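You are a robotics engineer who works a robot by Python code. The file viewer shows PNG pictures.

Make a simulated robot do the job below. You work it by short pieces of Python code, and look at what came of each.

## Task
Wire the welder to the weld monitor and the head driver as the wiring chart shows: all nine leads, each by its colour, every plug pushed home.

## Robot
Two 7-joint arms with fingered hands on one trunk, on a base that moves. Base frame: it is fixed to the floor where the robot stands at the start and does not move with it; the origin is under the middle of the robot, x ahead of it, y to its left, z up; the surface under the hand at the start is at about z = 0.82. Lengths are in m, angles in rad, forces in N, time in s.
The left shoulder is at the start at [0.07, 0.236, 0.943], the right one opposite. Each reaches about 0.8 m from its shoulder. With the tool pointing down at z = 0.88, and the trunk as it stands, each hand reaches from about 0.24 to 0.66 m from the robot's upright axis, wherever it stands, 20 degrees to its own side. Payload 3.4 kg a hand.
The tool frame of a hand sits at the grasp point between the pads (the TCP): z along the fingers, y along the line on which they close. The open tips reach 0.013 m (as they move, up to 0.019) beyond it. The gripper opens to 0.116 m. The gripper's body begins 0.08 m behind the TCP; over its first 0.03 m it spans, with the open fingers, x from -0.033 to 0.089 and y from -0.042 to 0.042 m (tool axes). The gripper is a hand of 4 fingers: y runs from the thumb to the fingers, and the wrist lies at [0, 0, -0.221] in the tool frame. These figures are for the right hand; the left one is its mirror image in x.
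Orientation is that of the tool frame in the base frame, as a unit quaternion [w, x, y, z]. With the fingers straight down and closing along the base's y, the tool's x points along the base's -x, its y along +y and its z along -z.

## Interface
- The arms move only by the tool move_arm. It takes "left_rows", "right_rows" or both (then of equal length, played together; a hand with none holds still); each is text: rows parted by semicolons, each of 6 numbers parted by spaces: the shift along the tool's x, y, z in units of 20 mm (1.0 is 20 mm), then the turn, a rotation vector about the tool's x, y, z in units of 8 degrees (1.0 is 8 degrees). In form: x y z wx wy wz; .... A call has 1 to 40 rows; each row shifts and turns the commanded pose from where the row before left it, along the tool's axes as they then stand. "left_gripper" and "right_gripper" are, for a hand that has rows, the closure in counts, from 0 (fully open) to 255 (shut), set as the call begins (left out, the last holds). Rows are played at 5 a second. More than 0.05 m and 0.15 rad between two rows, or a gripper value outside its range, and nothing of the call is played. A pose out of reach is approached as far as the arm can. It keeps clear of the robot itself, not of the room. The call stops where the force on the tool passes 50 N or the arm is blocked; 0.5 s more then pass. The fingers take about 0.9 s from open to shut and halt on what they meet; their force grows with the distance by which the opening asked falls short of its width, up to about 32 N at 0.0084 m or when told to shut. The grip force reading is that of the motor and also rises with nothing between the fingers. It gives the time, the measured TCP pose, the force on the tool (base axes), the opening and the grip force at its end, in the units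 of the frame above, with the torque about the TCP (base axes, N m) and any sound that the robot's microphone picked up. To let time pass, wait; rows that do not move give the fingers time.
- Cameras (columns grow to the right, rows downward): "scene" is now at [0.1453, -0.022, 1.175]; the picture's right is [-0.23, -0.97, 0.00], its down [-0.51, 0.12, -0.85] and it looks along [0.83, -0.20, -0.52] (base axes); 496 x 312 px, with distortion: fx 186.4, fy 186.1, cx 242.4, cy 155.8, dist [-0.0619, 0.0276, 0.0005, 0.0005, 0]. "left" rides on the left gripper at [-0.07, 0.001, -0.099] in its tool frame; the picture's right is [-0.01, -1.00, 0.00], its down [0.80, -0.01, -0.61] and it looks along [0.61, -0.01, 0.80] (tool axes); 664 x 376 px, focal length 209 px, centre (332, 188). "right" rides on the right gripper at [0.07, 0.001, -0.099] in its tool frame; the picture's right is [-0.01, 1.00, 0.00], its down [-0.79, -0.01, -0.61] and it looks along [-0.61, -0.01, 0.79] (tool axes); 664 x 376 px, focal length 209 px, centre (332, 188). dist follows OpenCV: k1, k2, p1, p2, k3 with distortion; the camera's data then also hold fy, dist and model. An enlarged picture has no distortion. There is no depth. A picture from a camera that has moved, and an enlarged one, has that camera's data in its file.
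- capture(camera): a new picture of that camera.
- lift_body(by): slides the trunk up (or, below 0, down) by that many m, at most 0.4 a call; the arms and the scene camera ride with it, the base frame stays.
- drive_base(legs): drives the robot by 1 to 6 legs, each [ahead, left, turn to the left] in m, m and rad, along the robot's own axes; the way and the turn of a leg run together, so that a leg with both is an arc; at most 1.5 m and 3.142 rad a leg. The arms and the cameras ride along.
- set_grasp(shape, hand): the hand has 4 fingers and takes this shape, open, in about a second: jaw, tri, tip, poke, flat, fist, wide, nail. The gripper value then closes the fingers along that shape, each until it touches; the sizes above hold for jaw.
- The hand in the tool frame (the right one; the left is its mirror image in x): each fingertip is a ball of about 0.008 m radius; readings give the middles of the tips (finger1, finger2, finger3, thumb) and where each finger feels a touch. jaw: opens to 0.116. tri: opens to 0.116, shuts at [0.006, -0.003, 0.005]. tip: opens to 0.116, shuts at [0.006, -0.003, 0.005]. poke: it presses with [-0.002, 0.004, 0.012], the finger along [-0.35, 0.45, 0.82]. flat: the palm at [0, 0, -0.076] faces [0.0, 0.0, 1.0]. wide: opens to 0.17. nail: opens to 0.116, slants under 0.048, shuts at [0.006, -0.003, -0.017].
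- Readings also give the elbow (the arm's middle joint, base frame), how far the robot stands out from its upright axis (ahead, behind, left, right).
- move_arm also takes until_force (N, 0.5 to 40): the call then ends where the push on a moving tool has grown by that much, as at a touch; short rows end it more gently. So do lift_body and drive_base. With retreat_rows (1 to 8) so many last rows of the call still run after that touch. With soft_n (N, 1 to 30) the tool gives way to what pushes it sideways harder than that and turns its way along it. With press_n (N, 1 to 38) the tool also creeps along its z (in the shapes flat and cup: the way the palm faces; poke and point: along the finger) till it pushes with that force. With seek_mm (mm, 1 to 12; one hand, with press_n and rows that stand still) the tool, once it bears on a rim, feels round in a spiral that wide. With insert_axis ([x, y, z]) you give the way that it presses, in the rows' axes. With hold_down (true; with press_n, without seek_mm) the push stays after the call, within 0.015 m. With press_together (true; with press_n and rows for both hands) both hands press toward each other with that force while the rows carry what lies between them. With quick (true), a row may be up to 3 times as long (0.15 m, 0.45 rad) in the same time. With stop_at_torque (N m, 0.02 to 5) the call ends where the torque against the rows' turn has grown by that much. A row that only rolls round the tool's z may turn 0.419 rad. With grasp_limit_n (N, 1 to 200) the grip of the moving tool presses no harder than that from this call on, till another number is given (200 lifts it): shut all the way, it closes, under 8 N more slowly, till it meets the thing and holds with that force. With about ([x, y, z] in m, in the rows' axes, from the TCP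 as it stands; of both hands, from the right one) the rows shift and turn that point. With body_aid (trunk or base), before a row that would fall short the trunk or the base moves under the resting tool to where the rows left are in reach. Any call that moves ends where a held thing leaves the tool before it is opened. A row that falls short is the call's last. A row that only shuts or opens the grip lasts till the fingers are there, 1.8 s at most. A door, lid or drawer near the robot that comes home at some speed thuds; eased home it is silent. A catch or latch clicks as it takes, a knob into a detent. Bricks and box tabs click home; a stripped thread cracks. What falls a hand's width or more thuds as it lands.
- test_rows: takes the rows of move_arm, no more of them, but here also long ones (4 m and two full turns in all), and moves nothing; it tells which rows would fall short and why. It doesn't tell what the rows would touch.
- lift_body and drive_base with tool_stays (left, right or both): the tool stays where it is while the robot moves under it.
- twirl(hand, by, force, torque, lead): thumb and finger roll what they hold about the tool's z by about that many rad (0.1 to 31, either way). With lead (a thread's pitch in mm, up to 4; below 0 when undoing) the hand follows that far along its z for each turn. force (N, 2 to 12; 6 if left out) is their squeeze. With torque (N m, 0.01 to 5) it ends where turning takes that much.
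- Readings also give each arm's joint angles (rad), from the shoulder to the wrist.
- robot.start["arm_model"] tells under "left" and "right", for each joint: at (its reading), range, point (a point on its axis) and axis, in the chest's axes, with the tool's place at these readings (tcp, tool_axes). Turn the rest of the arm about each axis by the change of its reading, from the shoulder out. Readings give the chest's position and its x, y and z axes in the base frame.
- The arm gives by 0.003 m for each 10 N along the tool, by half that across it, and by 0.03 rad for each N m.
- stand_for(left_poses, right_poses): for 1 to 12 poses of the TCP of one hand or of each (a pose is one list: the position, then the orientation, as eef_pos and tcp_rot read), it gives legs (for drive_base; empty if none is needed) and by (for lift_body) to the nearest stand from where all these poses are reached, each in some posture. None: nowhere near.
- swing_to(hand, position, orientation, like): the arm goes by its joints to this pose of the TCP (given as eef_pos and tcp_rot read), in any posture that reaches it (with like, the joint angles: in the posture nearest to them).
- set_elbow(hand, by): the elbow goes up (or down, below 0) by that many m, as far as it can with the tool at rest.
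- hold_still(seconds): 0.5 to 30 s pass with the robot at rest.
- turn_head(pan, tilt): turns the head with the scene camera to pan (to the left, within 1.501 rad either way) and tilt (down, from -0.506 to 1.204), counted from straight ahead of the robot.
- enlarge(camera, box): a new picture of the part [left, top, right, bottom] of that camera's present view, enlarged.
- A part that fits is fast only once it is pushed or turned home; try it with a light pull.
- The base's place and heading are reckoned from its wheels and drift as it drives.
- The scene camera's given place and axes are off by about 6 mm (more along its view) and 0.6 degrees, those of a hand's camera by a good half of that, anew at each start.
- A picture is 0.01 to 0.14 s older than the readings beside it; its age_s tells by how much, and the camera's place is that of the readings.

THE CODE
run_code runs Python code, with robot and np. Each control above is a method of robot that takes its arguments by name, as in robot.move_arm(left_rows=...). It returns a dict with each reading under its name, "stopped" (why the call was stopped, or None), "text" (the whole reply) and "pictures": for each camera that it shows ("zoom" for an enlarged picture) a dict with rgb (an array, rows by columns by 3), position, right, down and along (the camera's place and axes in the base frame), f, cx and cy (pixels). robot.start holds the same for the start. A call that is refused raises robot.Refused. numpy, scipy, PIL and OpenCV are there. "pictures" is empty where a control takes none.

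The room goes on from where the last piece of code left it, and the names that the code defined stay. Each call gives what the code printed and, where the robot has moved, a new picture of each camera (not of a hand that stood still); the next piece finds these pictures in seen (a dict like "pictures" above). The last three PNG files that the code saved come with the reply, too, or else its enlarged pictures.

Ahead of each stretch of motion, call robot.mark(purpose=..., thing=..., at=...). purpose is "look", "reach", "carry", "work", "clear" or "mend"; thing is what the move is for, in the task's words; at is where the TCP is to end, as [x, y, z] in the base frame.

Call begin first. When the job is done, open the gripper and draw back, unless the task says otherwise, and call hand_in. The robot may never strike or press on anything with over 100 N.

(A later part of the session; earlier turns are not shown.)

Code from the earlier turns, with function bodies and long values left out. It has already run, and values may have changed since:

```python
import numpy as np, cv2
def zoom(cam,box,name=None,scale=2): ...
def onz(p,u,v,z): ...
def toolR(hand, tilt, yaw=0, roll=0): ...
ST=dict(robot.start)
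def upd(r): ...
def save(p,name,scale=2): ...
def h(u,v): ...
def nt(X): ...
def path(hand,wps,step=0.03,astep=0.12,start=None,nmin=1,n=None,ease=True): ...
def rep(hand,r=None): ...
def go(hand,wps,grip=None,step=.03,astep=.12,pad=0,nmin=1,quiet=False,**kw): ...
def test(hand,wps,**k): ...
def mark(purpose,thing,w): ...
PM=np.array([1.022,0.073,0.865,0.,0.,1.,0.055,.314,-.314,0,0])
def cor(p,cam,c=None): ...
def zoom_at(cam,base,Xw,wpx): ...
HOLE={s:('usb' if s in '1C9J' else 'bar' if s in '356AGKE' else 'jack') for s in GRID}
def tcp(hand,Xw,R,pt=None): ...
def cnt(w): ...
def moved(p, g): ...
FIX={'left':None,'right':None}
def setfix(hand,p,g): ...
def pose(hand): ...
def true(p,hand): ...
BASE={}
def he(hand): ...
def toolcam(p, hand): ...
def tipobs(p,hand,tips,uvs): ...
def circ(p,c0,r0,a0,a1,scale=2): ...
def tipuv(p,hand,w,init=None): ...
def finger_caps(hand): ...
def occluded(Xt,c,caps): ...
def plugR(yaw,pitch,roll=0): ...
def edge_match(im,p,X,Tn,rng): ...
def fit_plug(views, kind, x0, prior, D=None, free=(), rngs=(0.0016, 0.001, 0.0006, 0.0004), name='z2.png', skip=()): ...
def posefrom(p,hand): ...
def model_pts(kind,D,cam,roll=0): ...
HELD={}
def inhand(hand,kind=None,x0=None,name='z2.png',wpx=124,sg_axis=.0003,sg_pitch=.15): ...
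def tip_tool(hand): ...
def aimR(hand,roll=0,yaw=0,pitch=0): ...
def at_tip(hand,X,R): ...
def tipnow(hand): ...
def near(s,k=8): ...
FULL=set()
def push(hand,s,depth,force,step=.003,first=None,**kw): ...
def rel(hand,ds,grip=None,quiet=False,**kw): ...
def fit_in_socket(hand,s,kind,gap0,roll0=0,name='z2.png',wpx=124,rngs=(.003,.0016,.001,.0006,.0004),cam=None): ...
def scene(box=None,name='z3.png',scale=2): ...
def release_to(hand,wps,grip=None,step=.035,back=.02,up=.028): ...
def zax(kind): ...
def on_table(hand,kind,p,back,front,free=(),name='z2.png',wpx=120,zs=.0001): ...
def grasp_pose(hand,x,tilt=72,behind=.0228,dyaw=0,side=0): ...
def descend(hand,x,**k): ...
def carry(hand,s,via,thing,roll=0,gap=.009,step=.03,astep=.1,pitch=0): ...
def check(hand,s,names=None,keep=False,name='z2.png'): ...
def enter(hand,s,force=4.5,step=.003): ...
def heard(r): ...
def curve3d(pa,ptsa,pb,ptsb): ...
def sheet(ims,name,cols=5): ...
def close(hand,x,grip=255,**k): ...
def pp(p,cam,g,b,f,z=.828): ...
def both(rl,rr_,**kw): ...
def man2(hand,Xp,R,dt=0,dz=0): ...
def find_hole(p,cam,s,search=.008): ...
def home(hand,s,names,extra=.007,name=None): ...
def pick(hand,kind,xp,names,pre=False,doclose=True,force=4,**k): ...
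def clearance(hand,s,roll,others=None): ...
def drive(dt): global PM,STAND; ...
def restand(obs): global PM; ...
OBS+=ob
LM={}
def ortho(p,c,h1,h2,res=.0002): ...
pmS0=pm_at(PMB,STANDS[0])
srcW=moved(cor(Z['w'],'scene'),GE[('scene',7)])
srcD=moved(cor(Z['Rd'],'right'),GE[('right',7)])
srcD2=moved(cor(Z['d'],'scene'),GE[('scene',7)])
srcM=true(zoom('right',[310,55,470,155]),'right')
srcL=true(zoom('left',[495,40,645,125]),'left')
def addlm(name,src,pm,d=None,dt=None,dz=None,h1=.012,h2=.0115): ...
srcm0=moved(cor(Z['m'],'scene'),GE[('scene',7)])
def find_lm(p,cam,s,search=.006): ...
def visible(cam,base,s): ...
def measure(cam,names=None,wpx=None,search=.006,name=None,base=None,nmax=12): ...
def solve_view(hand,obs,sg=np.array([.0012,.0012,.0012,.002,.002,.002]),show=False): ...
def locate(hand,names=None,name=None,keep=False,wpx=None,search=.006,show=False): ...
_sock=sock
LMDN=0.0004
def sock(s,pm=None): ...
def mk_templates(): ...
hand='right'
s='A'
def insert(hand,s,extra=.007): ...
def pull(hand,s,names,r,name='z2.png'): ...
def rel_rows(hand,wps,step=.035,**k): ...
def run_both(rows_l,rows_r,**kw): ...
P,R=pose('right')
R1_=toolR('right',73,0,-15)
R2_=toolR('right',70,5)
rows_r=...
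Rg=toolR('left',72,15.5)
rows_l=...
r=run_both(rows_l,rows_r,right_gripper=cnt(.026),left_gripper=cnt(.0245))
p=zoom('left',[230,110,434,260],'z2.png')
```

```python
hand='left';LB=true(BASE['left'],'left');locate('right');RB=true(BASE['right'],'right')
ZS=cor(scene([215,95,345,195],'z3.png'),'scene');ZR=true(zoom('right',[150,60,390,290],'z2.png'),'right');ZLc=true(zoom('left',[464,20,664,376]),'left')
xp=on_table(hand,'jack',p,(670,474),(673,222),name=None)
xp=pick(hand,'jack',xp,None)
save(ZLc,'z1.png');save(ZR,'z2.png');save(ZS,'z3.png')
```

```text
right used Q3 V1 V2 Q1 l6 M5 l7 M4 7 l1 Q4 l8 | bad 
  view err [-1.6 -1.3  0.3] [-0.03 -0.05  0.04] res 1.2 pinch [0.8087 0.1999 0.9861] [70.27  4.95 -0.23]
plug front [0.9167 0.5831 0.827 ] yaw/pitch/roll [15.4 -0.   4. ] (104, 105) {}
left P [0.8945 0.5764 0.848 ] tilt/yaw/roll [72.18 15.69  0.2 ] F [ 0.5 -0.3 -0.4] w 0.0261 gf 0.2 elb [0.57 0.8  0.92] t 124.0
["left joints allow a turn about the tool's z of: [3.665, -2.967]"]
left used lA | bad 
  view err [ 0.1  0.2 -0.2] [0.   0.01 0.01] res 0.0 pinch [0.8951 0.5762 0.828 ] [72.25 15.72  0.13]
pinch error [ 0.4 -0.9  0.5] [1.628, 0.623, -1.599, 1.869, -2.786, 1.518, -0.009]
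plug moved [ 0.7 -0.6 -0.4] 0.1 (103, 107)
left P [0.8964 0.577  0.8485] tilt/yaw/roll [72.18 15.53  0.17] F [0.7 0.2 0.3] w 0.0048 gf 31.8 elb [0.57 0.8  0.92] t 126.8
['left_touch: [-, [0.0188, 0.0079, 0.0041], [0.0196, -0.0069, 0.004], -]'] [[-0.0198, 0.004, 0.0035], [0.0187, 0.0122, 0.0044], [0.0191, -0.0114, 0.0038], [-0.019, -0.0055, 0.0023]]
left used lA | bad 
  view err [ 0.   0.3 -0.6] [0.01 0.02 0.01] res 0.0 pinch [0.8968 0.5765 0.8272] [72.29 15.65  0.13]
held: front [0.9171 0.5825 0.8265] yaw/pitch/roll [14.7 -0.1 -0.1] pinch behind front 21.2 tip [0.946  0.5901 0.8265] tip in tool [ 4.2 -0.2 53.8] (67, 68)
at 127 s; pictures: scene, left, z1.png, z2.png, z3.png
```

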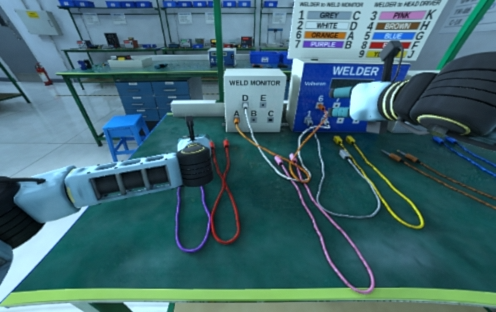

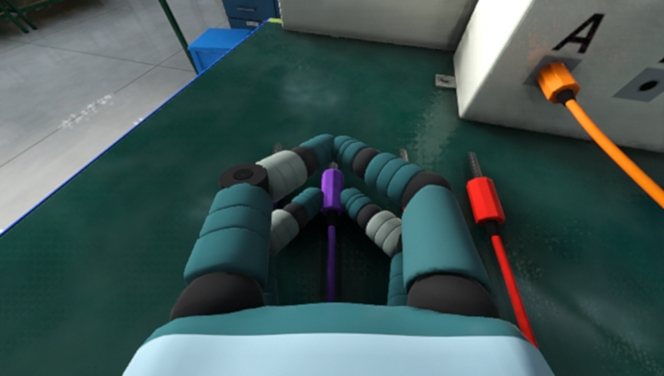

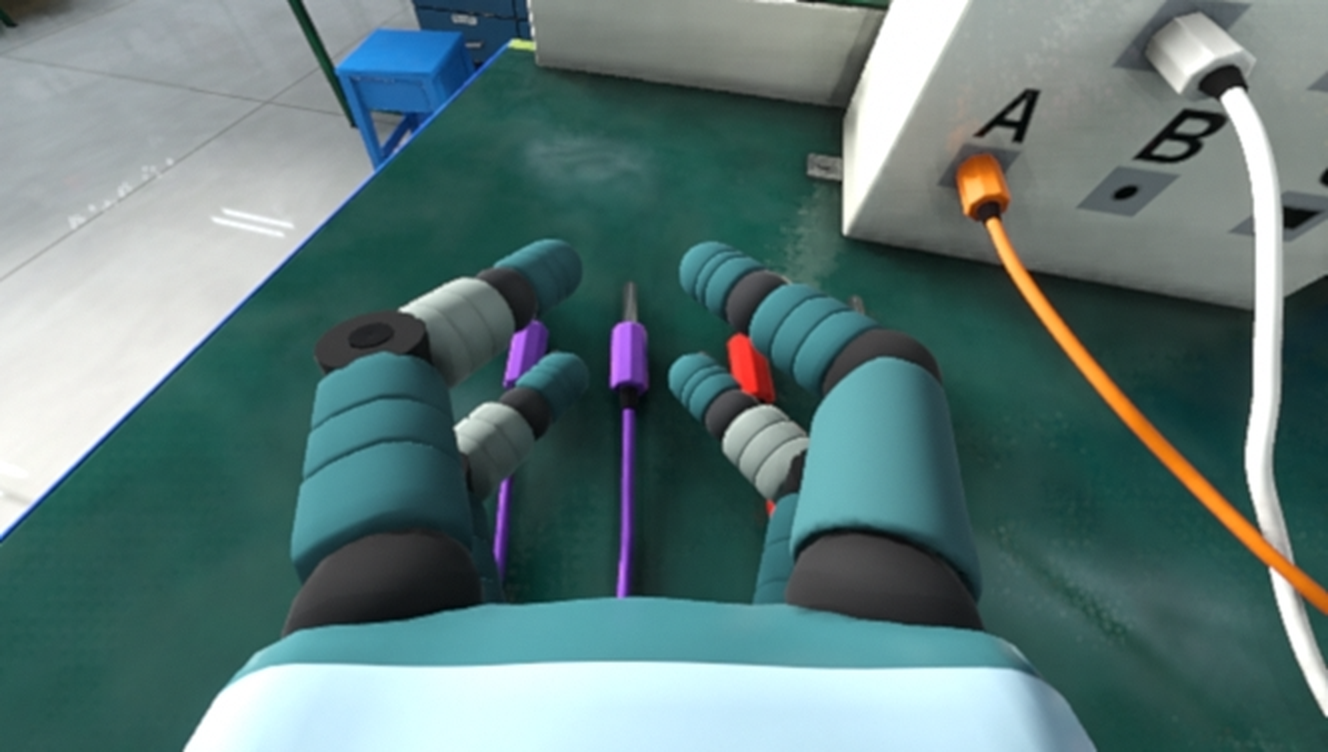

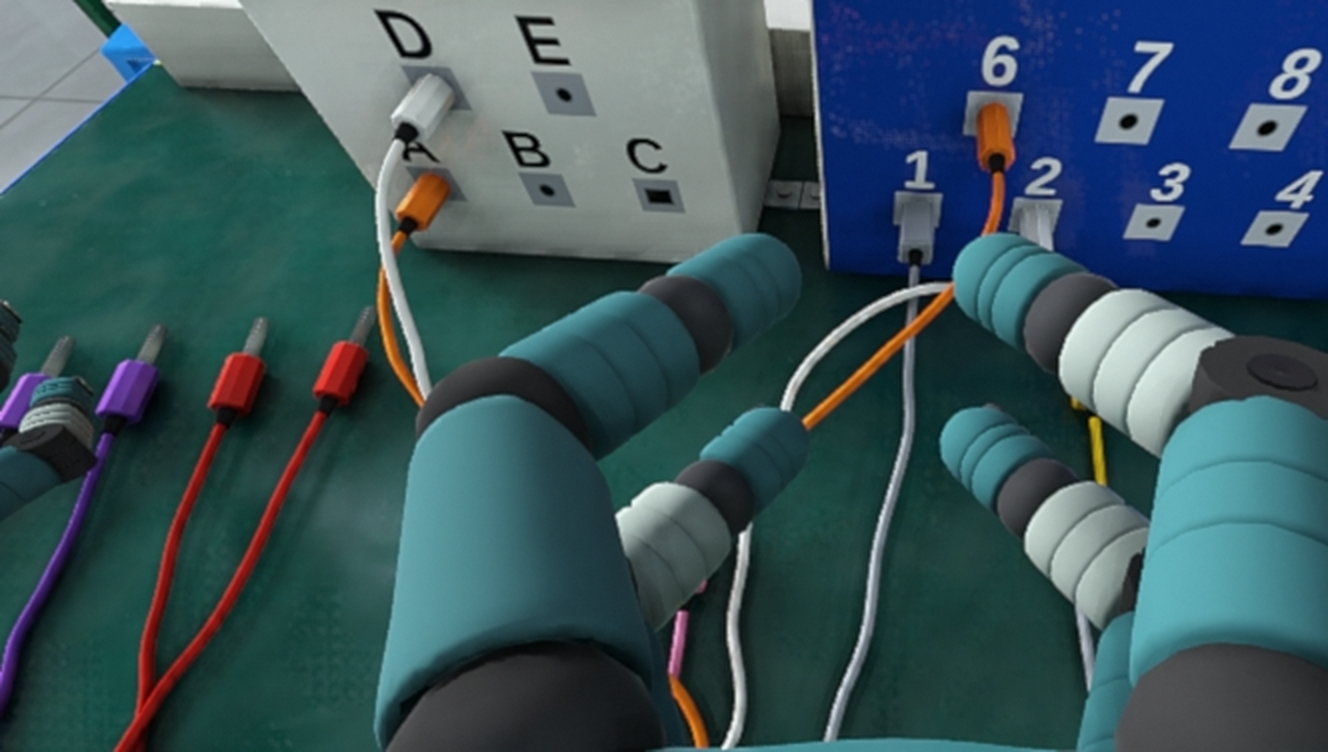

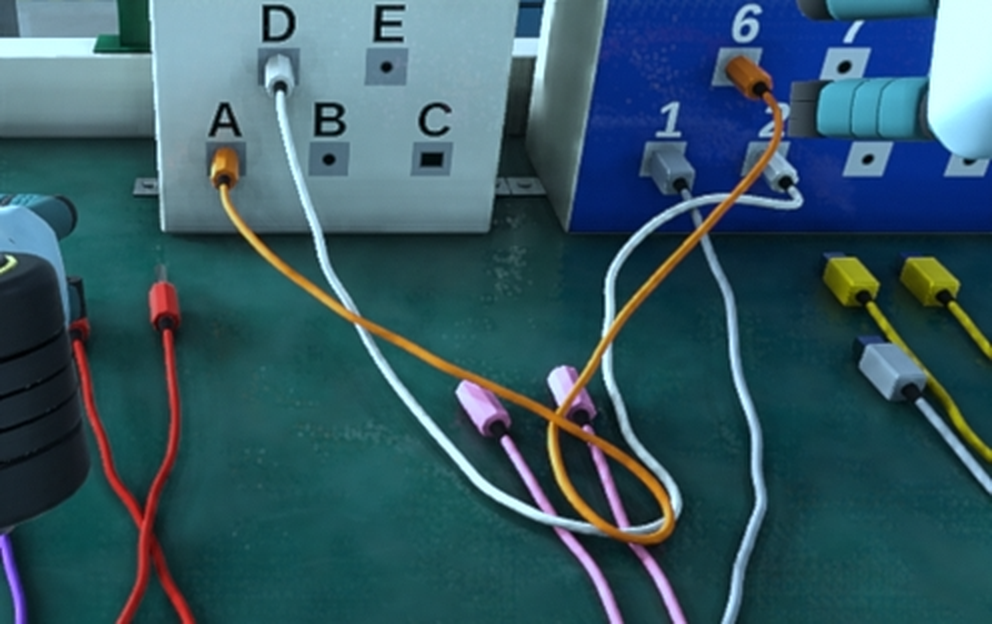

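```python
print('white');curve3d(ZLc,[(1235,98),(1262,160),(1268,260),(1265,380),(1257,470),(1270,530),(1285,600),(1322,700)],ZS,[(281,95),(290,160),(310,215),(324,262),(340,292),(362,332),(390,378),(430,425),(475,478),(520,507),(580,528)])
print('orange');curve3d(ZLc,[(993,225),(1020,280),(1080,360),(1160,450),(1250,540),(1322,603)],ZS,[(224,190),(235,220),(265,255),(310,288),(360,321),(430,358),(490,385),(560,420),(620,455),(660,492),(668,525)])
for ro in (15,25,30,35,40): print(ro,clearance('left','B',ro))
```

```text
white
(1235, 98) [0.9779 0.4174 0.924 ] 0.5
(1262, 160) [0.954  0.4158 0.9188] 0.4
(1268, 260) [0.9287 0.4124 0.906 ] 0.4
(1265, 380) [0.9061 0.4021 0.8855] 0.3
(1257, 470) [0.8885 0.3946 0.8687] 0.2
(1270, 530) [0.8765 0.3868 0.8589] 0.1
(1285, 600) [0.8624 0.3779 0.8475] 0.1
(1322, 700) [0.8424 0.3648 0.8345] 0.1
orange
(993, 225) [0.9791 0.4482 0.87  ] 0.4
(1020, 280) [0.9502 0.4427 0.8685] 0.2
(1080, 360) [0.9182 0.4295 0.8665] 0.1
(1160, 450) [0.8952 0.4072 0.8587] 0.1
(1250, 540) [0.8769 0.3827 0.8501] 0.0
(1322, 603) [0.8788 0.3283 0.8173] 0.0
15 {'D': np.float64(-7.5), 'A': np.float64(20.1)}
25 {'D': np.float64(1.0), 'A': np.float64(25.6)}
30 {'D': np.float64(5.9), 'A': np.float64(27.7)}
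35 {'D': np.float64(10.5), 'A': np.float64(29.6)}
40 {'D': np.float64(9.4), 'A': np.float64(31.5)}
at 127 s; pictures: none, as the robot has not moved
```

```python
hand='left';s='B';t0=tipnow(hand)
r=carry(hand,s,[t0+[0,0,.025],(.945,.55,.93),(.945,.45,.975),(.955,.368,.955),(.975,.36,.89),(.992,.375,.872)],'purple lead to monitor socket B',roll=32,step=.028)
if r:
    check(hand,s,keep=True)
    Rb=robot.capture(camera='right')['pictures']['right'];p=zoom_at('right',Rb,sock('B')-[.05,0,-.02],200);save(p,'z1.png')
```

```text
18 rows: every row is in reach
left fingertips at the last pose, as now bent (base frame): [[1.035, 0.053, 0.904], [1.032, 0.081, 0.877], [1.026, 0.062, 0.865], [1.031, 0.046, 0.9]]
left P [0.9579 0.3759 0.8876] tilt/yaw/roll [75.09  1.4  31.55] F [-1.3 -0.6  0.3] w 0.0049 gf 32.1 elb [0.59 0.6  0.96] t 130.9
['left_touch: [-, [0.0191, 0.0081, 0.0039], [0.0197, -0.0074, 0.0044], -]', "left joints allow a turn about the tool's z of: [2.618, -3.665]"]
[1.81, -0.12, -1.789, 1.045, -2.573, 1.295, -0.548]
left used E lC lD lB C | bad M1
  view err [-1.   0.8  0.2] [-0.09 -0.05  0.06] res 0.6 pinch [0.9559 0.3879 0.871 ] [75.12  1.29 31.47]
held: front [0.9776 0.3896 0.8697] yaw/pitch/roll [ 0.1  0.  30.2] pinch behind front 21.7 tip [1.0074 0.3896 0.8697] tip in tool [ 4.9 -0.2 54.6] (63, 68)
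tip - socket [-11.3   1.   -0.3]
at 131 s; pictures: scene, left, z2.png, z1.png
```

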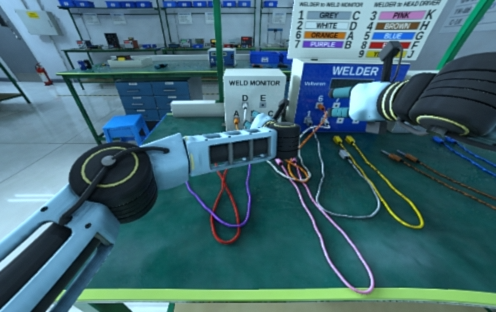

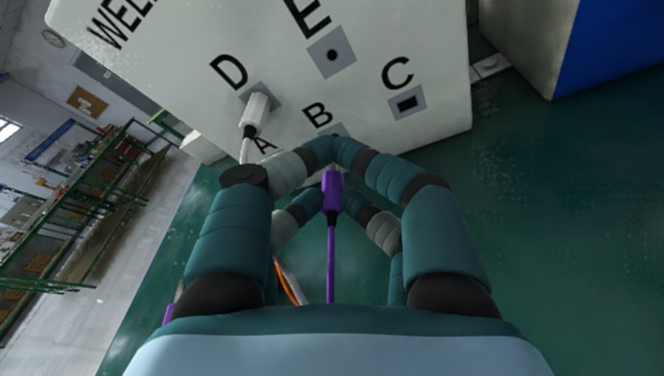

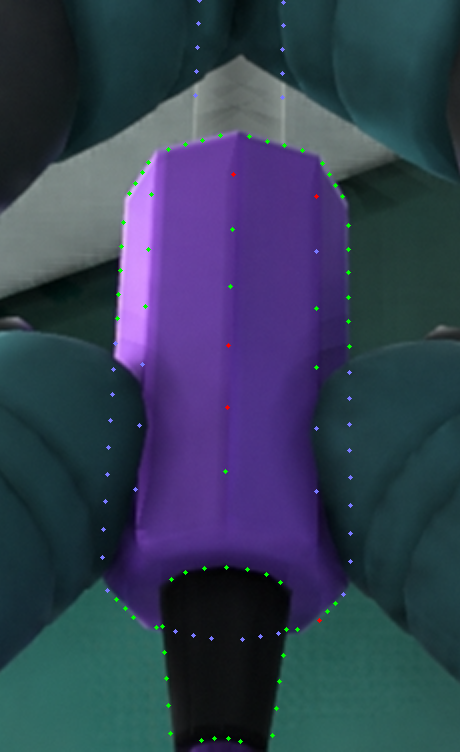

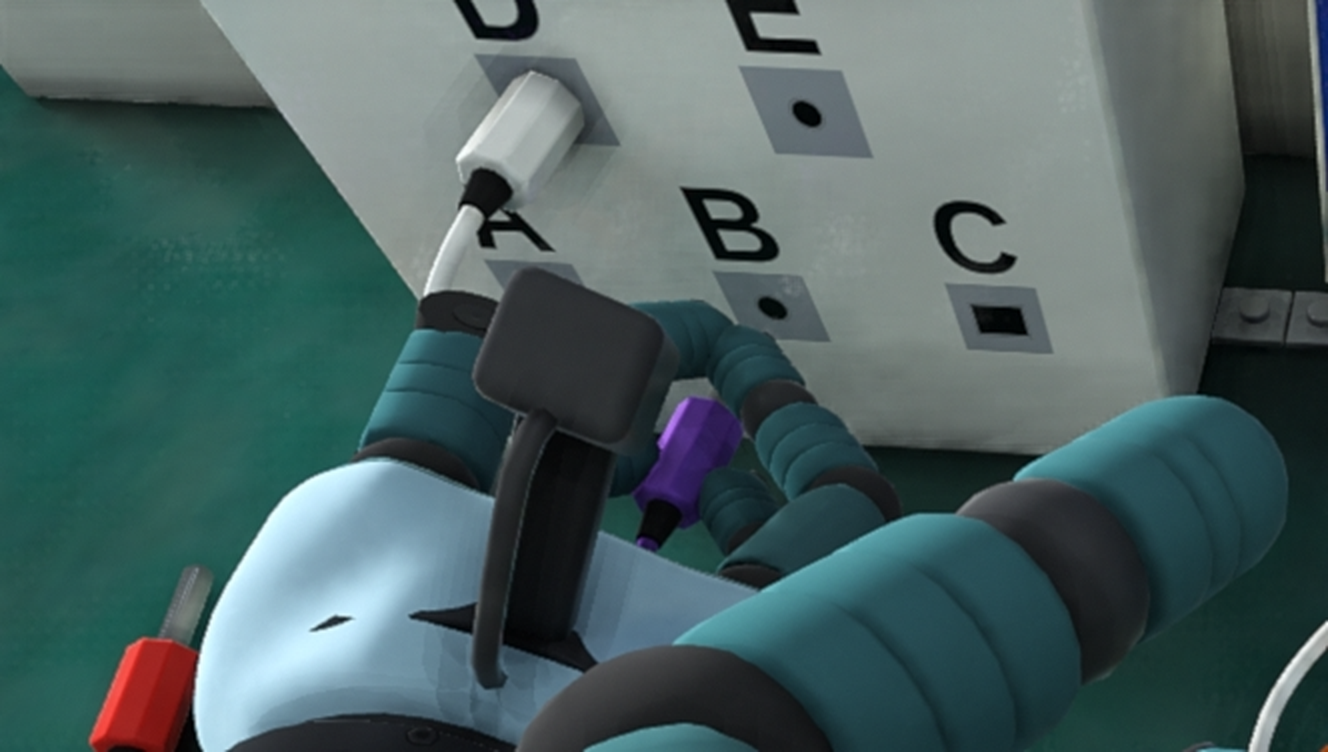

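```python
insert(hand,s)
```

```text
left P [0.9845 0.3748 0.8864] tilt/yaw/roll [75.2   1.27 31.55] F [4.  1.1 0.5] w 0.0049 gf 32.1 elb [0.59 0.58 0.95] t 133.7
STOPPED stopped in row 12 (left hand): the force on the tool changed by as much as was asked; the commanded pose now lies on the row's line, as far along as the tool got
['left_touch: [-, [0.0195, 0.0074, 0.0046], [0.0192, -0.0072, 0.0037], -]', "left joints allow a turn about the tool's z of: [2.443, -3.665]", "stopped in row 12 (left hand): the force on the tool changed by as much as was asked; the commanded pose now lies on the row's line, as far along as the tool got"]
depth by reading 15.3 of 29.9
left used E lC lD C | bad lE M1
  view err [-1.5  1.  -0.5] [-0.1  -0.03  0.07] res 0.5 pinch [0.9826 0.3866 0.8697] [75.32  1.37 31.55]
held: front [1.0046 0.3889 0.8685] yaw/pitch/roll [ 1.4  1.  30.9] pinch behind front 22.1 tip [1.0345 0.3896 0.869 ] tip in tool [ 5.2  1.2 55.1] (61, 67)
tip - socket [15.8  1.  -1. ]
left P [1.0004 0.3758 0.8867] tilt/yaw/roll [74.94  1.47 31.74] F [-11.7   4.    2.3] w 0.0052 gf 32.1 elb [0.58 0.55 0.94] t 136.1
['heard: snap'] mean F [-10.8   3.2   1. ]
pull F [4.5 0.1 2. ] []
left used lE E lC lD M1 | bad B
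  view err [-0.9 -0.3 -0.4] [-0. -0.  0.] res 0.8 pinch [0.9967 0.3872 0.8697] [75.32  1.33 31.61]
held: front [1.0181 0.3888 0.8692] yaw/pitch/roll [ 0.7  0.6 31.6] pinch behind front 21.4 tip [1.0479 0.3892 0.8695] tip in tool [ 4.5  0.6 54.2] (64, 67)
depth after pull [29.2  0.6 -0.5]
at 137 s; pictures: scene, left, z2.png
```

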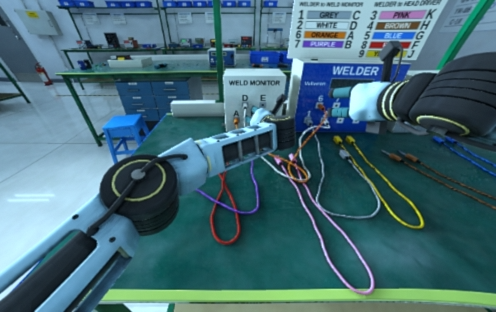

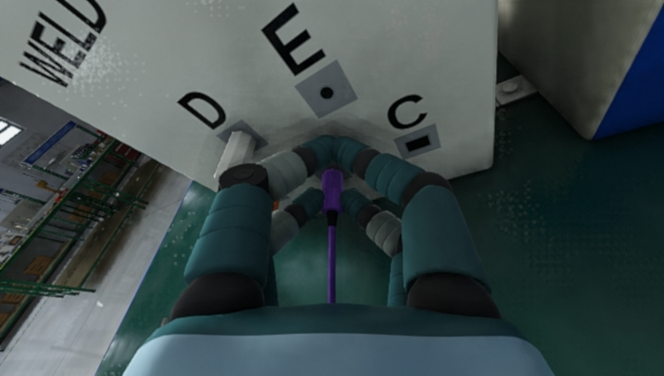

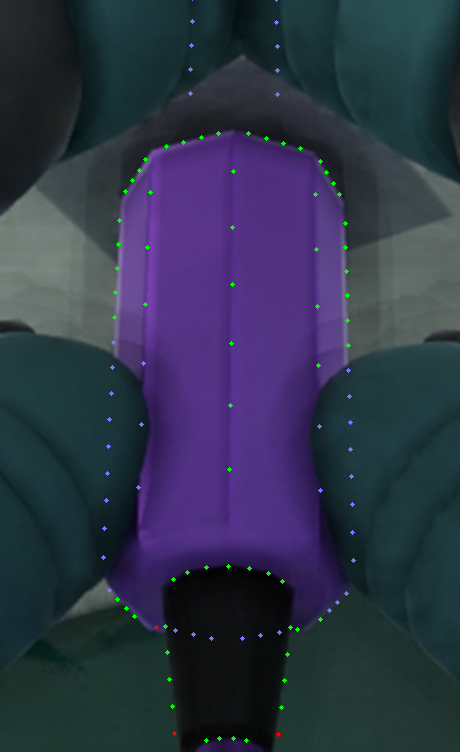

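```python
KIND=lambda s:HOLE[s]
def gapfit(s,cams,name=None,roll0=None,extra=[],sgz=.0006):
    S=sock(s);V=list(extra)
    for cam in cams:
        if cam=='scene':
            q=cor(zoom_at(cam,robot.capture(camera='scene')['pictures']['scene'],S-[.015,0,0],80),'scene');V.append((moved(q,GS),None));continue
        q=zoom_at(cam,moved(BASE[cam],FIX[cam]['g']),S-[.015,0,0],110)
        if q is None: continue
        P,R=pose(cam);V.append((true(q,cam),(P,R,finger_caps(cam))))
    def prior(x):
        a=plugR(x[3],x[4])[:,0];q=x[:3]+a*(S[0]-x[0])/a[0]-S;return np.array([q[1]/.0003,q[2]/sgz,x[3]/.04,x[4]/.04,x[5]/(.03 if HOLE[s]=='usb' else 10)])
    best=None
    for ro in ([roll0] if roll0 is not None else [0] if HOLE[s]=='usb' else [0,.26,-.26]):
        o=fit_plug(V,HOLE[s],np.r_[S,0,0,ro],prior,name=None,skip=('pin','tip','pinf'),rngs=(.0016,.001,.0006,.0004))
        if best is None or o[2][0]>best[2][0]: best=o
    x,_,inl,vs=best;sheet(vs,name)
    print(s,'gap %.1f'%((S[0]-x[0])*1000),'off',((x[1:3]-S[1:])*1000).round(1),'y/p/r',np.degrees(x[3:6]).round(1),inl);return V,vs
locate('right');locate('left')
V_,a1=gapfit('B',['left'],roll0=.55,sgz=.0002)
V_,a2=gapfit('D',['left','right']);V_,a3=gapfit('6',['right']);V_,a4=gapfit('1',['right'])
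sheet(a1+a2+a3,'z1.png',4)
```

```text
right used Q3 V1 V2 Q1 l6 M5 l7 M4 7 Q4 l1 l8 | bad 
  view err [-2.   0.6 -0.8] [-0.05 -0.04  0.06] res 1.4 pinch [0.8094 0.1996 0.9859] [70.18  5.   -0.16]
left used lE E lC lD M1 | bad 
  view err [-0.9 -0.3 -0.4] [-0. -0.  0.] res 0.8 pinch [0.9967 0.3872 0.8697] [75.32  1.33 31.61]
B gap 0.5 off [ 0.3 -1. ] y/p/r [ 0.8  0.4 31.6] (58, 59)
D gap -1.2 off [ 1.4 -0.8] y/p/r [ 0.6  0.3 -2.2] (103, 117)
6 gap -0.6 off [-0.3 -1.4] y/p/r [2.3 0.1 0.2] (86, 99)
1 gap 2.7 off [-0.   0.2] y/p/r [0.9 0.8 0.1] (72, 83)
at 137 s; pictures: none, as the robot has not moved
```

View /workdir/runs/start0/z1.png

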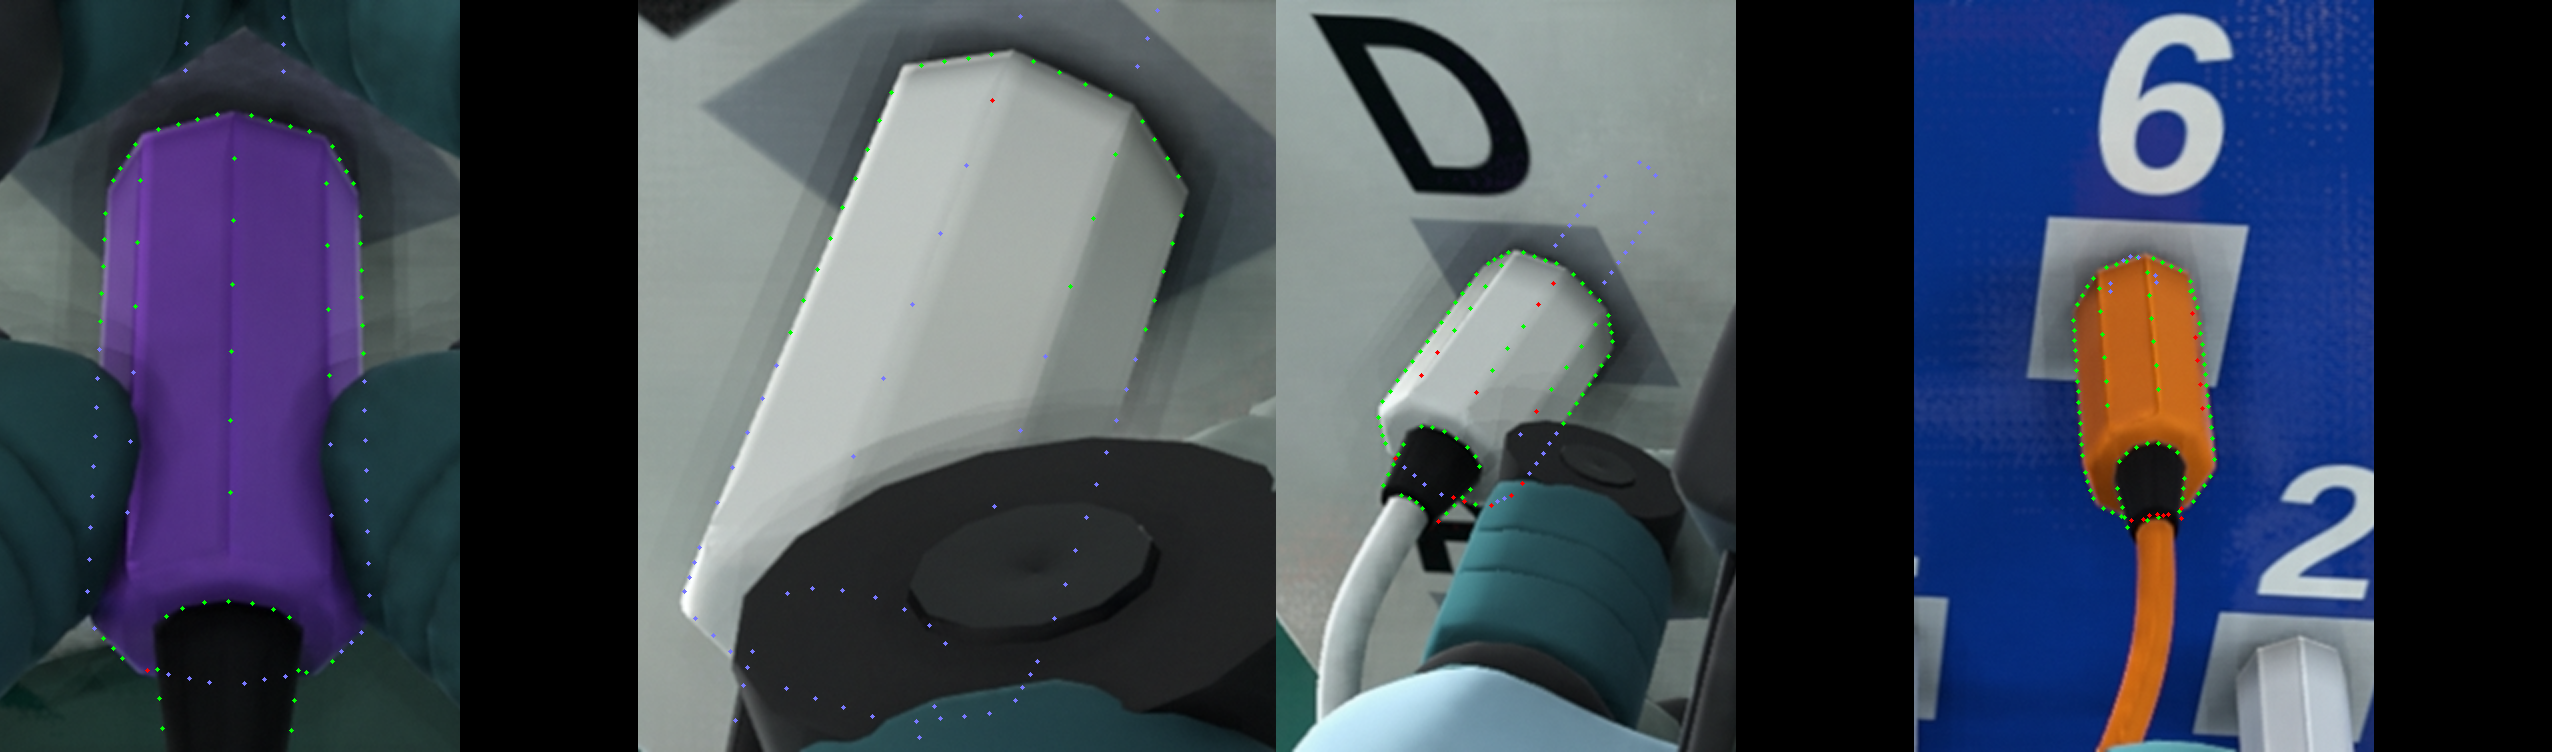

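```python
def gap_now(hand,s):
    P,R=pose(hand);F=P+R@HELD[hand]['f'];c=nt(true(BASE[hand],hand)['position']);S=sock(s);d=F-c;rad=d[1:]/np.linalg.norm(d[1:])
    k=-((F-S)[1:]@rad)/np.linalg.norm(d[1:]);G=F+k*d;return (S[0]-G[0])*1000
print('gap',gap_now(hand,s))
r=rel(hand,[(.003,.0002,-.0004)]*3+[(.002,.0002,-.0002),(0,0,0),(0,0,0)],quiet=True);print(heard(r),nt(r[hand+'_mean force']).round(1))
check(hand,s);print('gap',gap_now(hand,s))
```

```text
gap 1.2515813125035802
[] [-18.8   4.   -1.2]
left used lE E lC lD M1 | bad 
  view err [-1.7  1.   0.3] [ 0.01  0.01 -0.01] res 1.5 pinch [0.9985 0.3868 0.8706] [75.21  1.66 31.56]
held: front [1.0191 0.3889 0.8693] yaw/pitch/roll [ 1.4 -0.6 31.7] pinch behind front 20.7 tip [1.049  0.3896 0.869 ] tip in tool [ 6.   0.3 53.9] (58, 61)
tip - socket [30.3  1.  -1. ]
gap 0.1299560789553844
at 138 s; pictures: scene, z2.png
```

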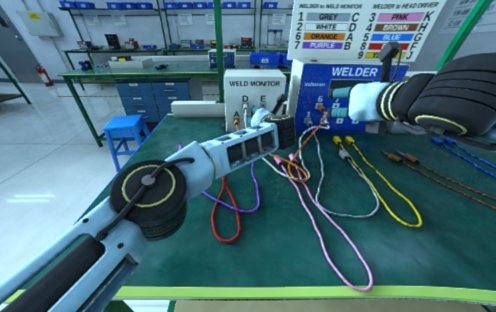

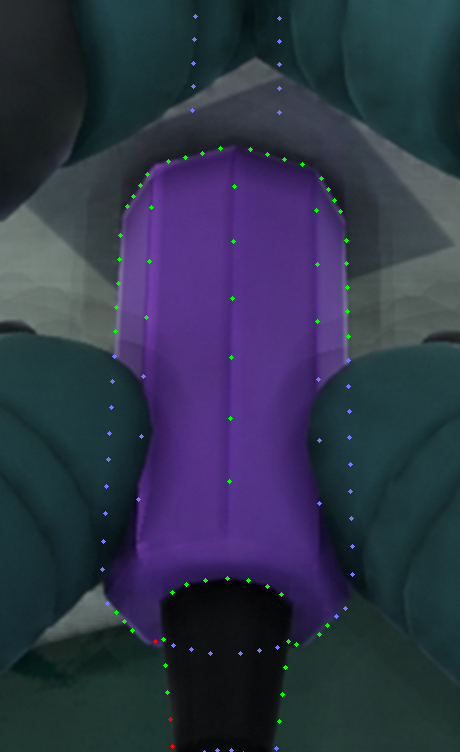

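```python
def pull(hand,s,names,r,name='z2.png',target=2.5):
    Fv=nt(r[hand+'_mean force']);F=-Fv[0];d=(F+target)*.00047;dz=(F+target)*.00008+np.clip(Fv[2],-4,4)*.0003
    r=rel(hand,[(-d/2,0,dz/2)]*2+[(0,0,0)]*2,quiet=True);print('pull F',nt(r[hand+'_mean force']).round(1),heard(r))
    locate(hand,names,name=None);inhand(hand,name=name);print('depth after pull',((tipnow(hand)-sock(s))*1000).round(1),'gap %.2f'%gap_now(hand,s));return r
pull(hand,s,None,r);
```

```text
pull F [ 3.3 -0.1  2.2] []
left used lE E lC lD M1 | bad 
  view err [-1.4  0.1  0.3] [-0.01  0.   -0.  ] res 1.1 pinch [0.9977 0.3875 0.8697] [75.35  1.34 31.61]
held: front [1.019  0.3889 0.8693] yaw/pitch/roll [ 0.5  0.6 31.4] pinch behind front 21.3 tip [1.0488 0.3892 0.8695] tip in tool [ 4.4  0.4 54. ] (64, 67)
depth after pull [30.1  0.6 -0.5] gap 0.38
at 139 s; pictures: scene, z2.png
```

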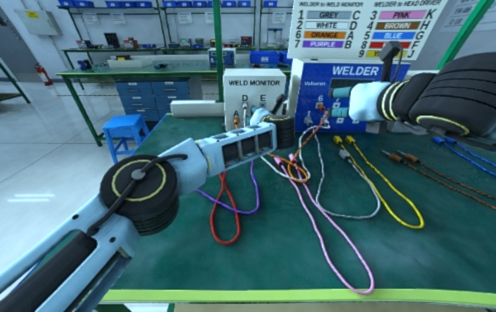

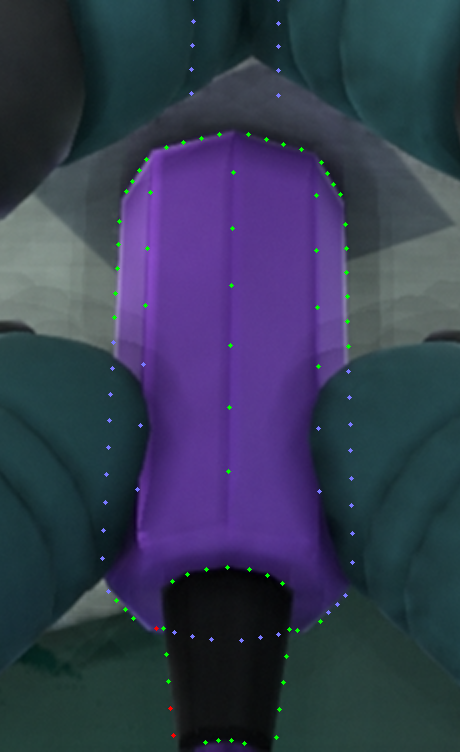

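```python
FULL.add('B');P,R=pose('left');R1_=toolR('left',73,0,15);R2_=toolR('left',68,0)
mark('clear','purple plug in monitor socket B',tcp('left',(.80,.72,.985),R2_))
r=release_to('left',[(P+[-.06,-.018,.055],R,.02),(tcp('left',(.89,.42,.99),R1_),R1_),(tcp('left',(.80,.72,.985),R2_),R2_)],back=.032,up=.008)
if r and not r['stopped']:
    scene([130,85,370,260],'z1.png')
    mark('reach','brown lead, first plug',(.84,-.037,.848))
    drive(-.34)
    ob=measure('right',search=.012,nmax=14)+measure('left',search=.012);restand(ob);OBS+=[o for o in ob if o['s'] not in LM]
    Zs=scene([100,85,420,290],'z3.png')
```

```text
left P [0.8007 0.7203 1.0065] tilt/yaw/roll [68.16 -0.11  0.38] F [-0.5 -0.2  0.5] w 0.026 gf 0.1 elb [0.41 0.92 0.94] t 143.6
["left joints allow a turn about the tool's z of: [2.269, -3.665]"]
[1.922, 1.318, -1.293, 2.136, -2.042, 1.234, -0.707]
leg [ 0.0034 -0.34    0.0058]
stopped None [0.2782, 0.003, -0.309] [0.2635 0.0893 0.    ]
right used H1 H2 H3 Q4 lJ Q2 J l9 H4 lK lF 9 K l5 | bad 
left used M3 M2 M4 M1 M5 lD lE E V1 lB lA lC | bad 
stand shift [0.0003 0.0032 0.2037] max res mm 1.0 [1.021  0.0791 0.8699 0.3993]
at 146 s; pictures: scene, right, left, z1.png, z3.png
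```

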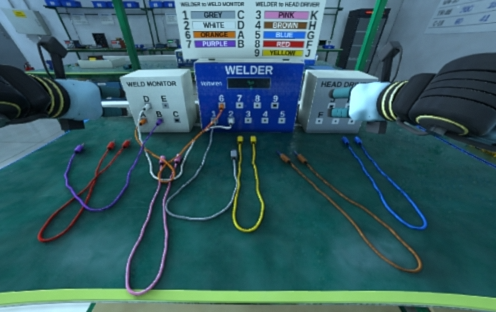

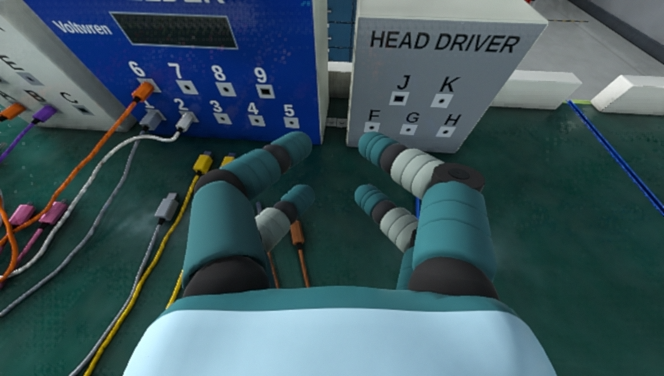

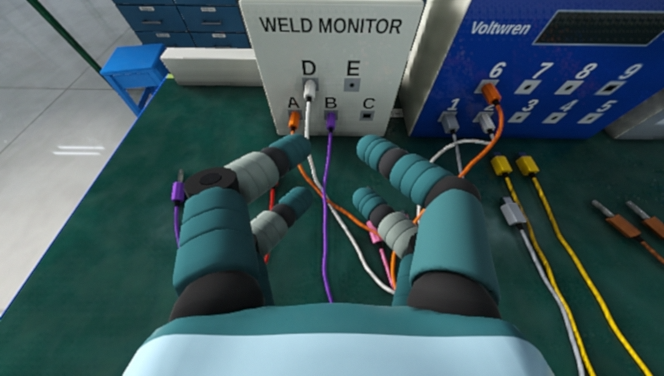

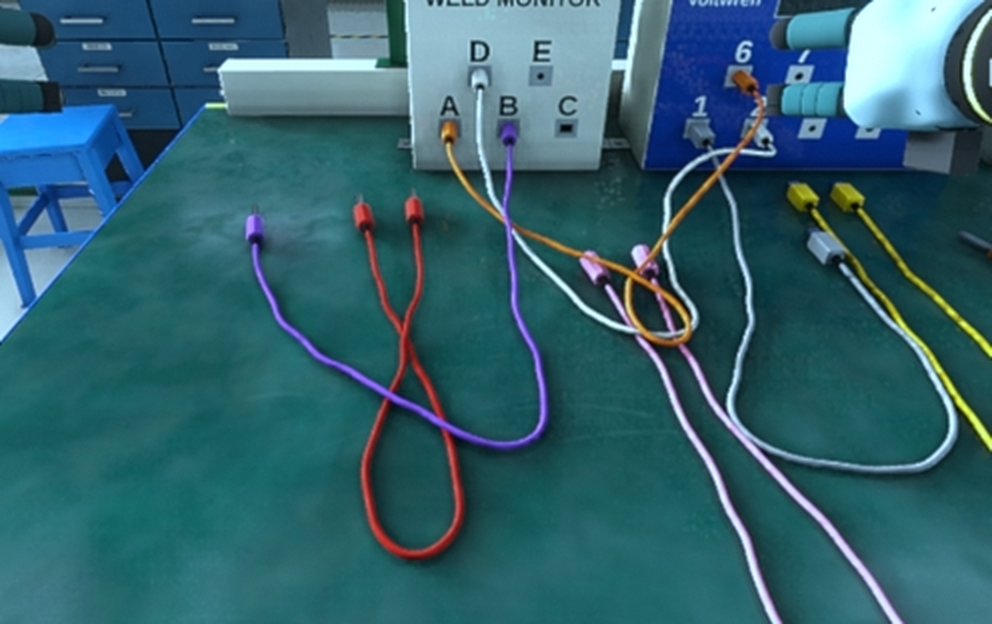

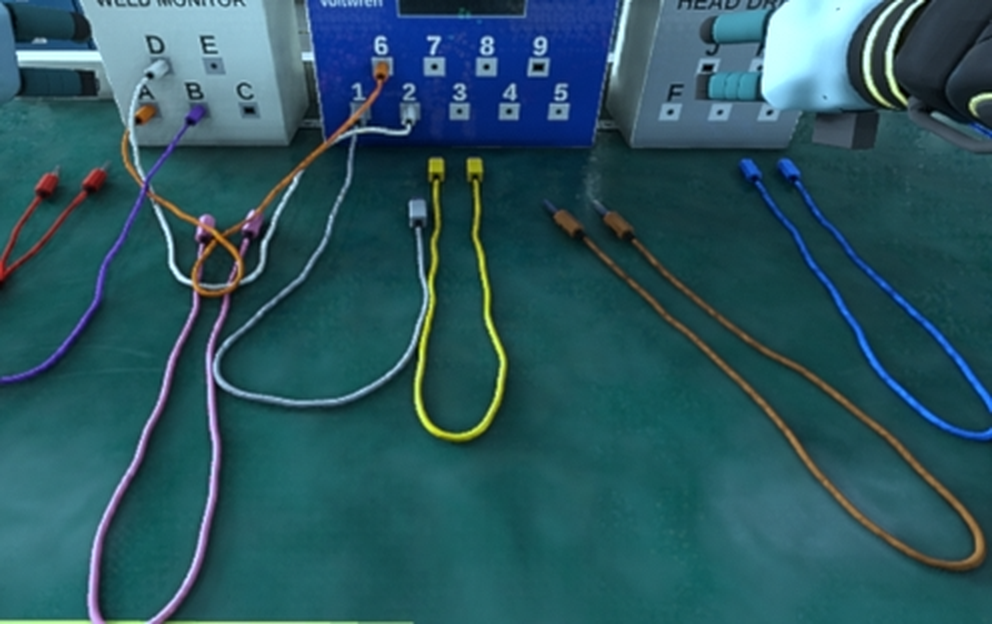

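```python
print(sorted(FULL)); rep('right'); rep('left')
Zc=cor(Zs,'scene')
def sp(p,b,f,z=.827):
    B,F=nt(onz(p,*h(*b),z)),nt(onz(p,*h(*f),z));return B,np.degrees(np.arctan2(*(F-B)[1::-1]))
print('brL',sp(Zc,(577,233),(547,203)),'brR',sp(Zc,(628,233),(594,203)))
def hover_pose(hand,B,yaw,back=.018,up=.037):
    R=toolR(hand,72,yaw);a=plugR(np.radians(yaw),0)[:,0];X=np.array([B[0],B[1],PM[2]-.0428+up])-a*back
    return tcp(hand,X,R),R
Ph,Rg=hover_pose('right',(.8345,-.035),25)
wps=[(Ph+[-.005,-.02,.04],toolR('right',71,19)),(Ph,Rg,.018)]
rr=test('right',wps)
if 'every row' in rr['text']:
    mark('reach','brown lead, first plug',(.841,-.032,.848))
    r=go('right',wps,grip=cnt(.025));print(ST['right_joint angles'])
    locate('right',keep=True);p=zoom('right',[230,110,434,260],'z2.png')
```

```text
['1', '2', '6', 'A', 'B', 'D']
right P [ 0.8185 -0.1315  1.0052] tilt/yaw/roll [70.11  5.84 -0.09] F [ 0.4 -0.4 -0.7] w 0.0275 gf 0.1 elb [ 0.44 -0.39  0.98] t 146.2
left P [0.8006 0.3873 1.0078] tilt/yaw/roll [67.86  0.65  0.23] F [0.1 0.  0.8] w 0.026 gf 0.1 elb [0.41 0.58 0.95] t 146.2
brL (array([ 0.8333, -0.0335,  0.827 ]), np.float64(22.233403023395685)) brR (array([ 0.8341, -0.083 ,  0.827 ]), np.float64(22.351304175504517))
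8 rows: every row is in reach
right fingertips at the last pose, as now bent (base frame): [[0.777, -0.315, 0.9], [0.766, -0.317, 0.864], [0.762, -0.275, 0.864], [0.772, -0.273, 0.9]]
right P [ 0.8172 -0.0418  0.8837] tilt/yaw/roll [72.04 24.64 -0.36] F [-0.7  0.7 -0.8] w 0.0236 gf 0.0 elb [ 0.46 -0.39  0.94] t 148.3
["right joints allow a turn about the tool's z of: [4.712, -3.142]"]
[1.859, 1.182, -1.716, 2.281, -2.484, 0.745, -0.4]
right used l5 5 l4 lF 4 J F l3 3 G | bad C
  view err [-0.7  0.6  0.2] [ 0.06 -0.05 -0.08] res 0.7 pinch [ 0.817  -0.042   0.8653] [72.14 24.55 -0.26]
at 148 s; pictures: scene, right, z2.png
```

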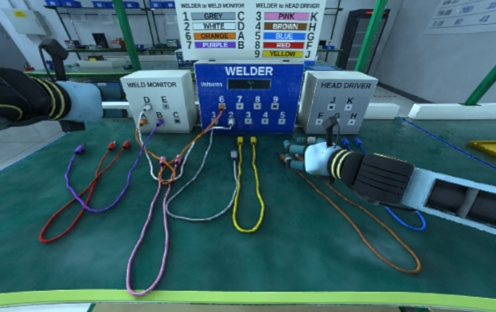

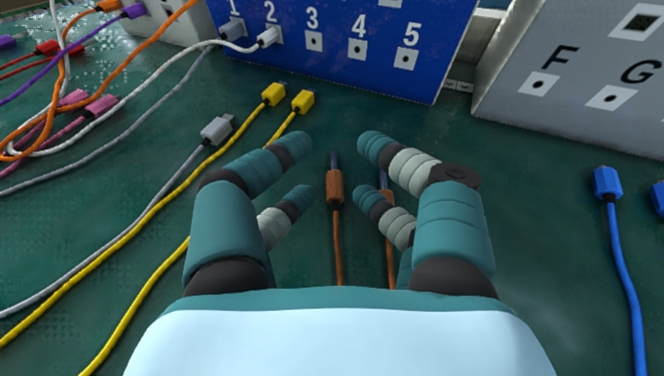

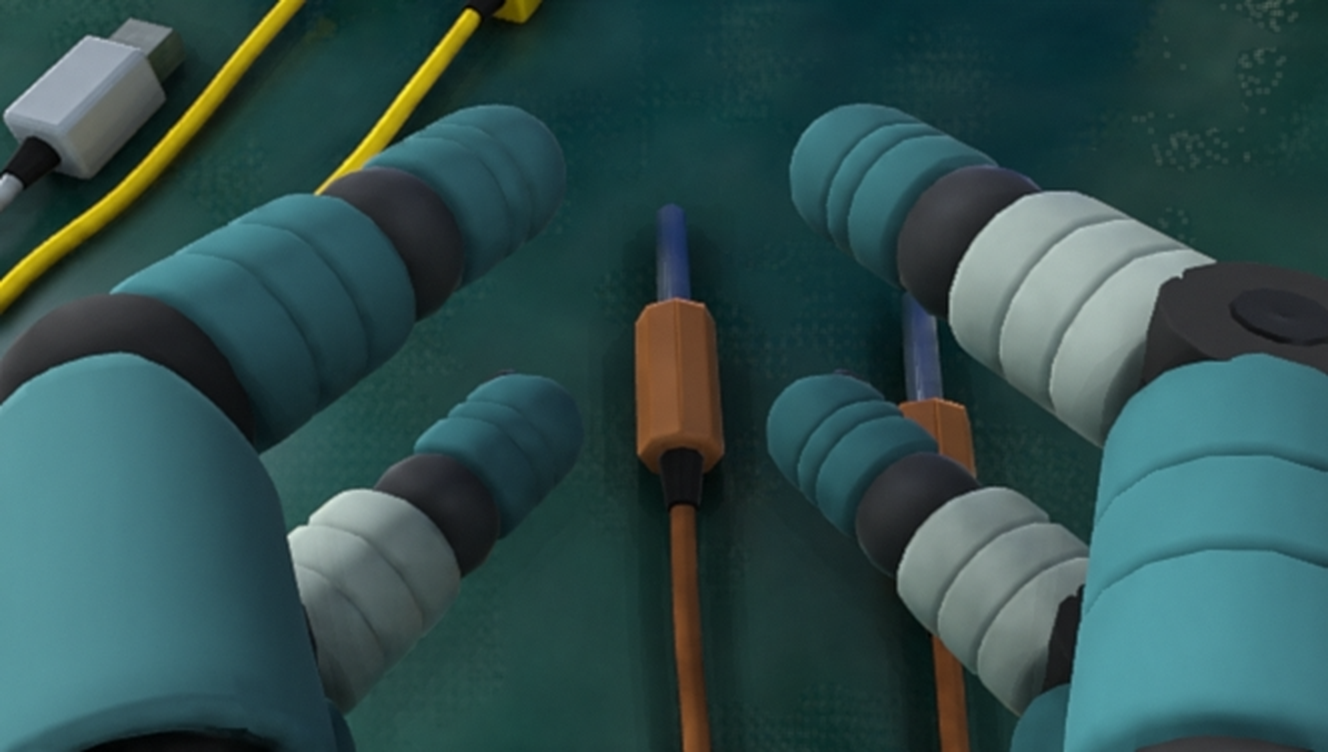

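```python
hand='right'
xbl=on_table(hand,'jack',p,(680,457),(671,210),name=None)
pt=true(p,hand);print(nt(onz(pt,*h(935,400),.8345)),nt(onz(pt,*h(917,300),.827)),nt(onz(pt,*h(948,690),.822)))
Ph,Rg=hover_pose('right',(.832,-.081),21,back=.008,up=.028)
mark('reach','brown lead, first plug',(.838,-.079,.848))
r=go('right',[(Ph,Rg,.02)]);locate('right');p=zoom('right',[230,110,434,260],'z2.png')
```

```text
plug front [ 0.8621 -0.0217  0.8271] yaw/pitch/roll [26.1  0.   0.1] (107, 110) {}
[ 0.8599 -0.0719  0.8345] [ 0.8869 -0.0621  0.827 ] [ 0.8165 -0.0893  0.822 ]
right P [ 0.8269 -0.0846  0.8731] tilt/yaw/roll [71.77 21.19  0.17] F [-0.6 -0.6 -0.4] w 0.0236 gf 0.0 elb [ 0.44 -0.4   0.93] t 149.5
["right joints allow a turn about the tool's z of: [3.665, -2.967]"]
right used lF l5 F 5 lG G 4 H 3 | bad C
  view err [-1.2  0.1  0.3] [ 0.03 -0.01 -0.09] res 0.6 pinch [ 0.8247 -0.0836  0.8543] [71.96 21.07  0.2 ]
at 150 s; pictures: scene, right, z2.png
```

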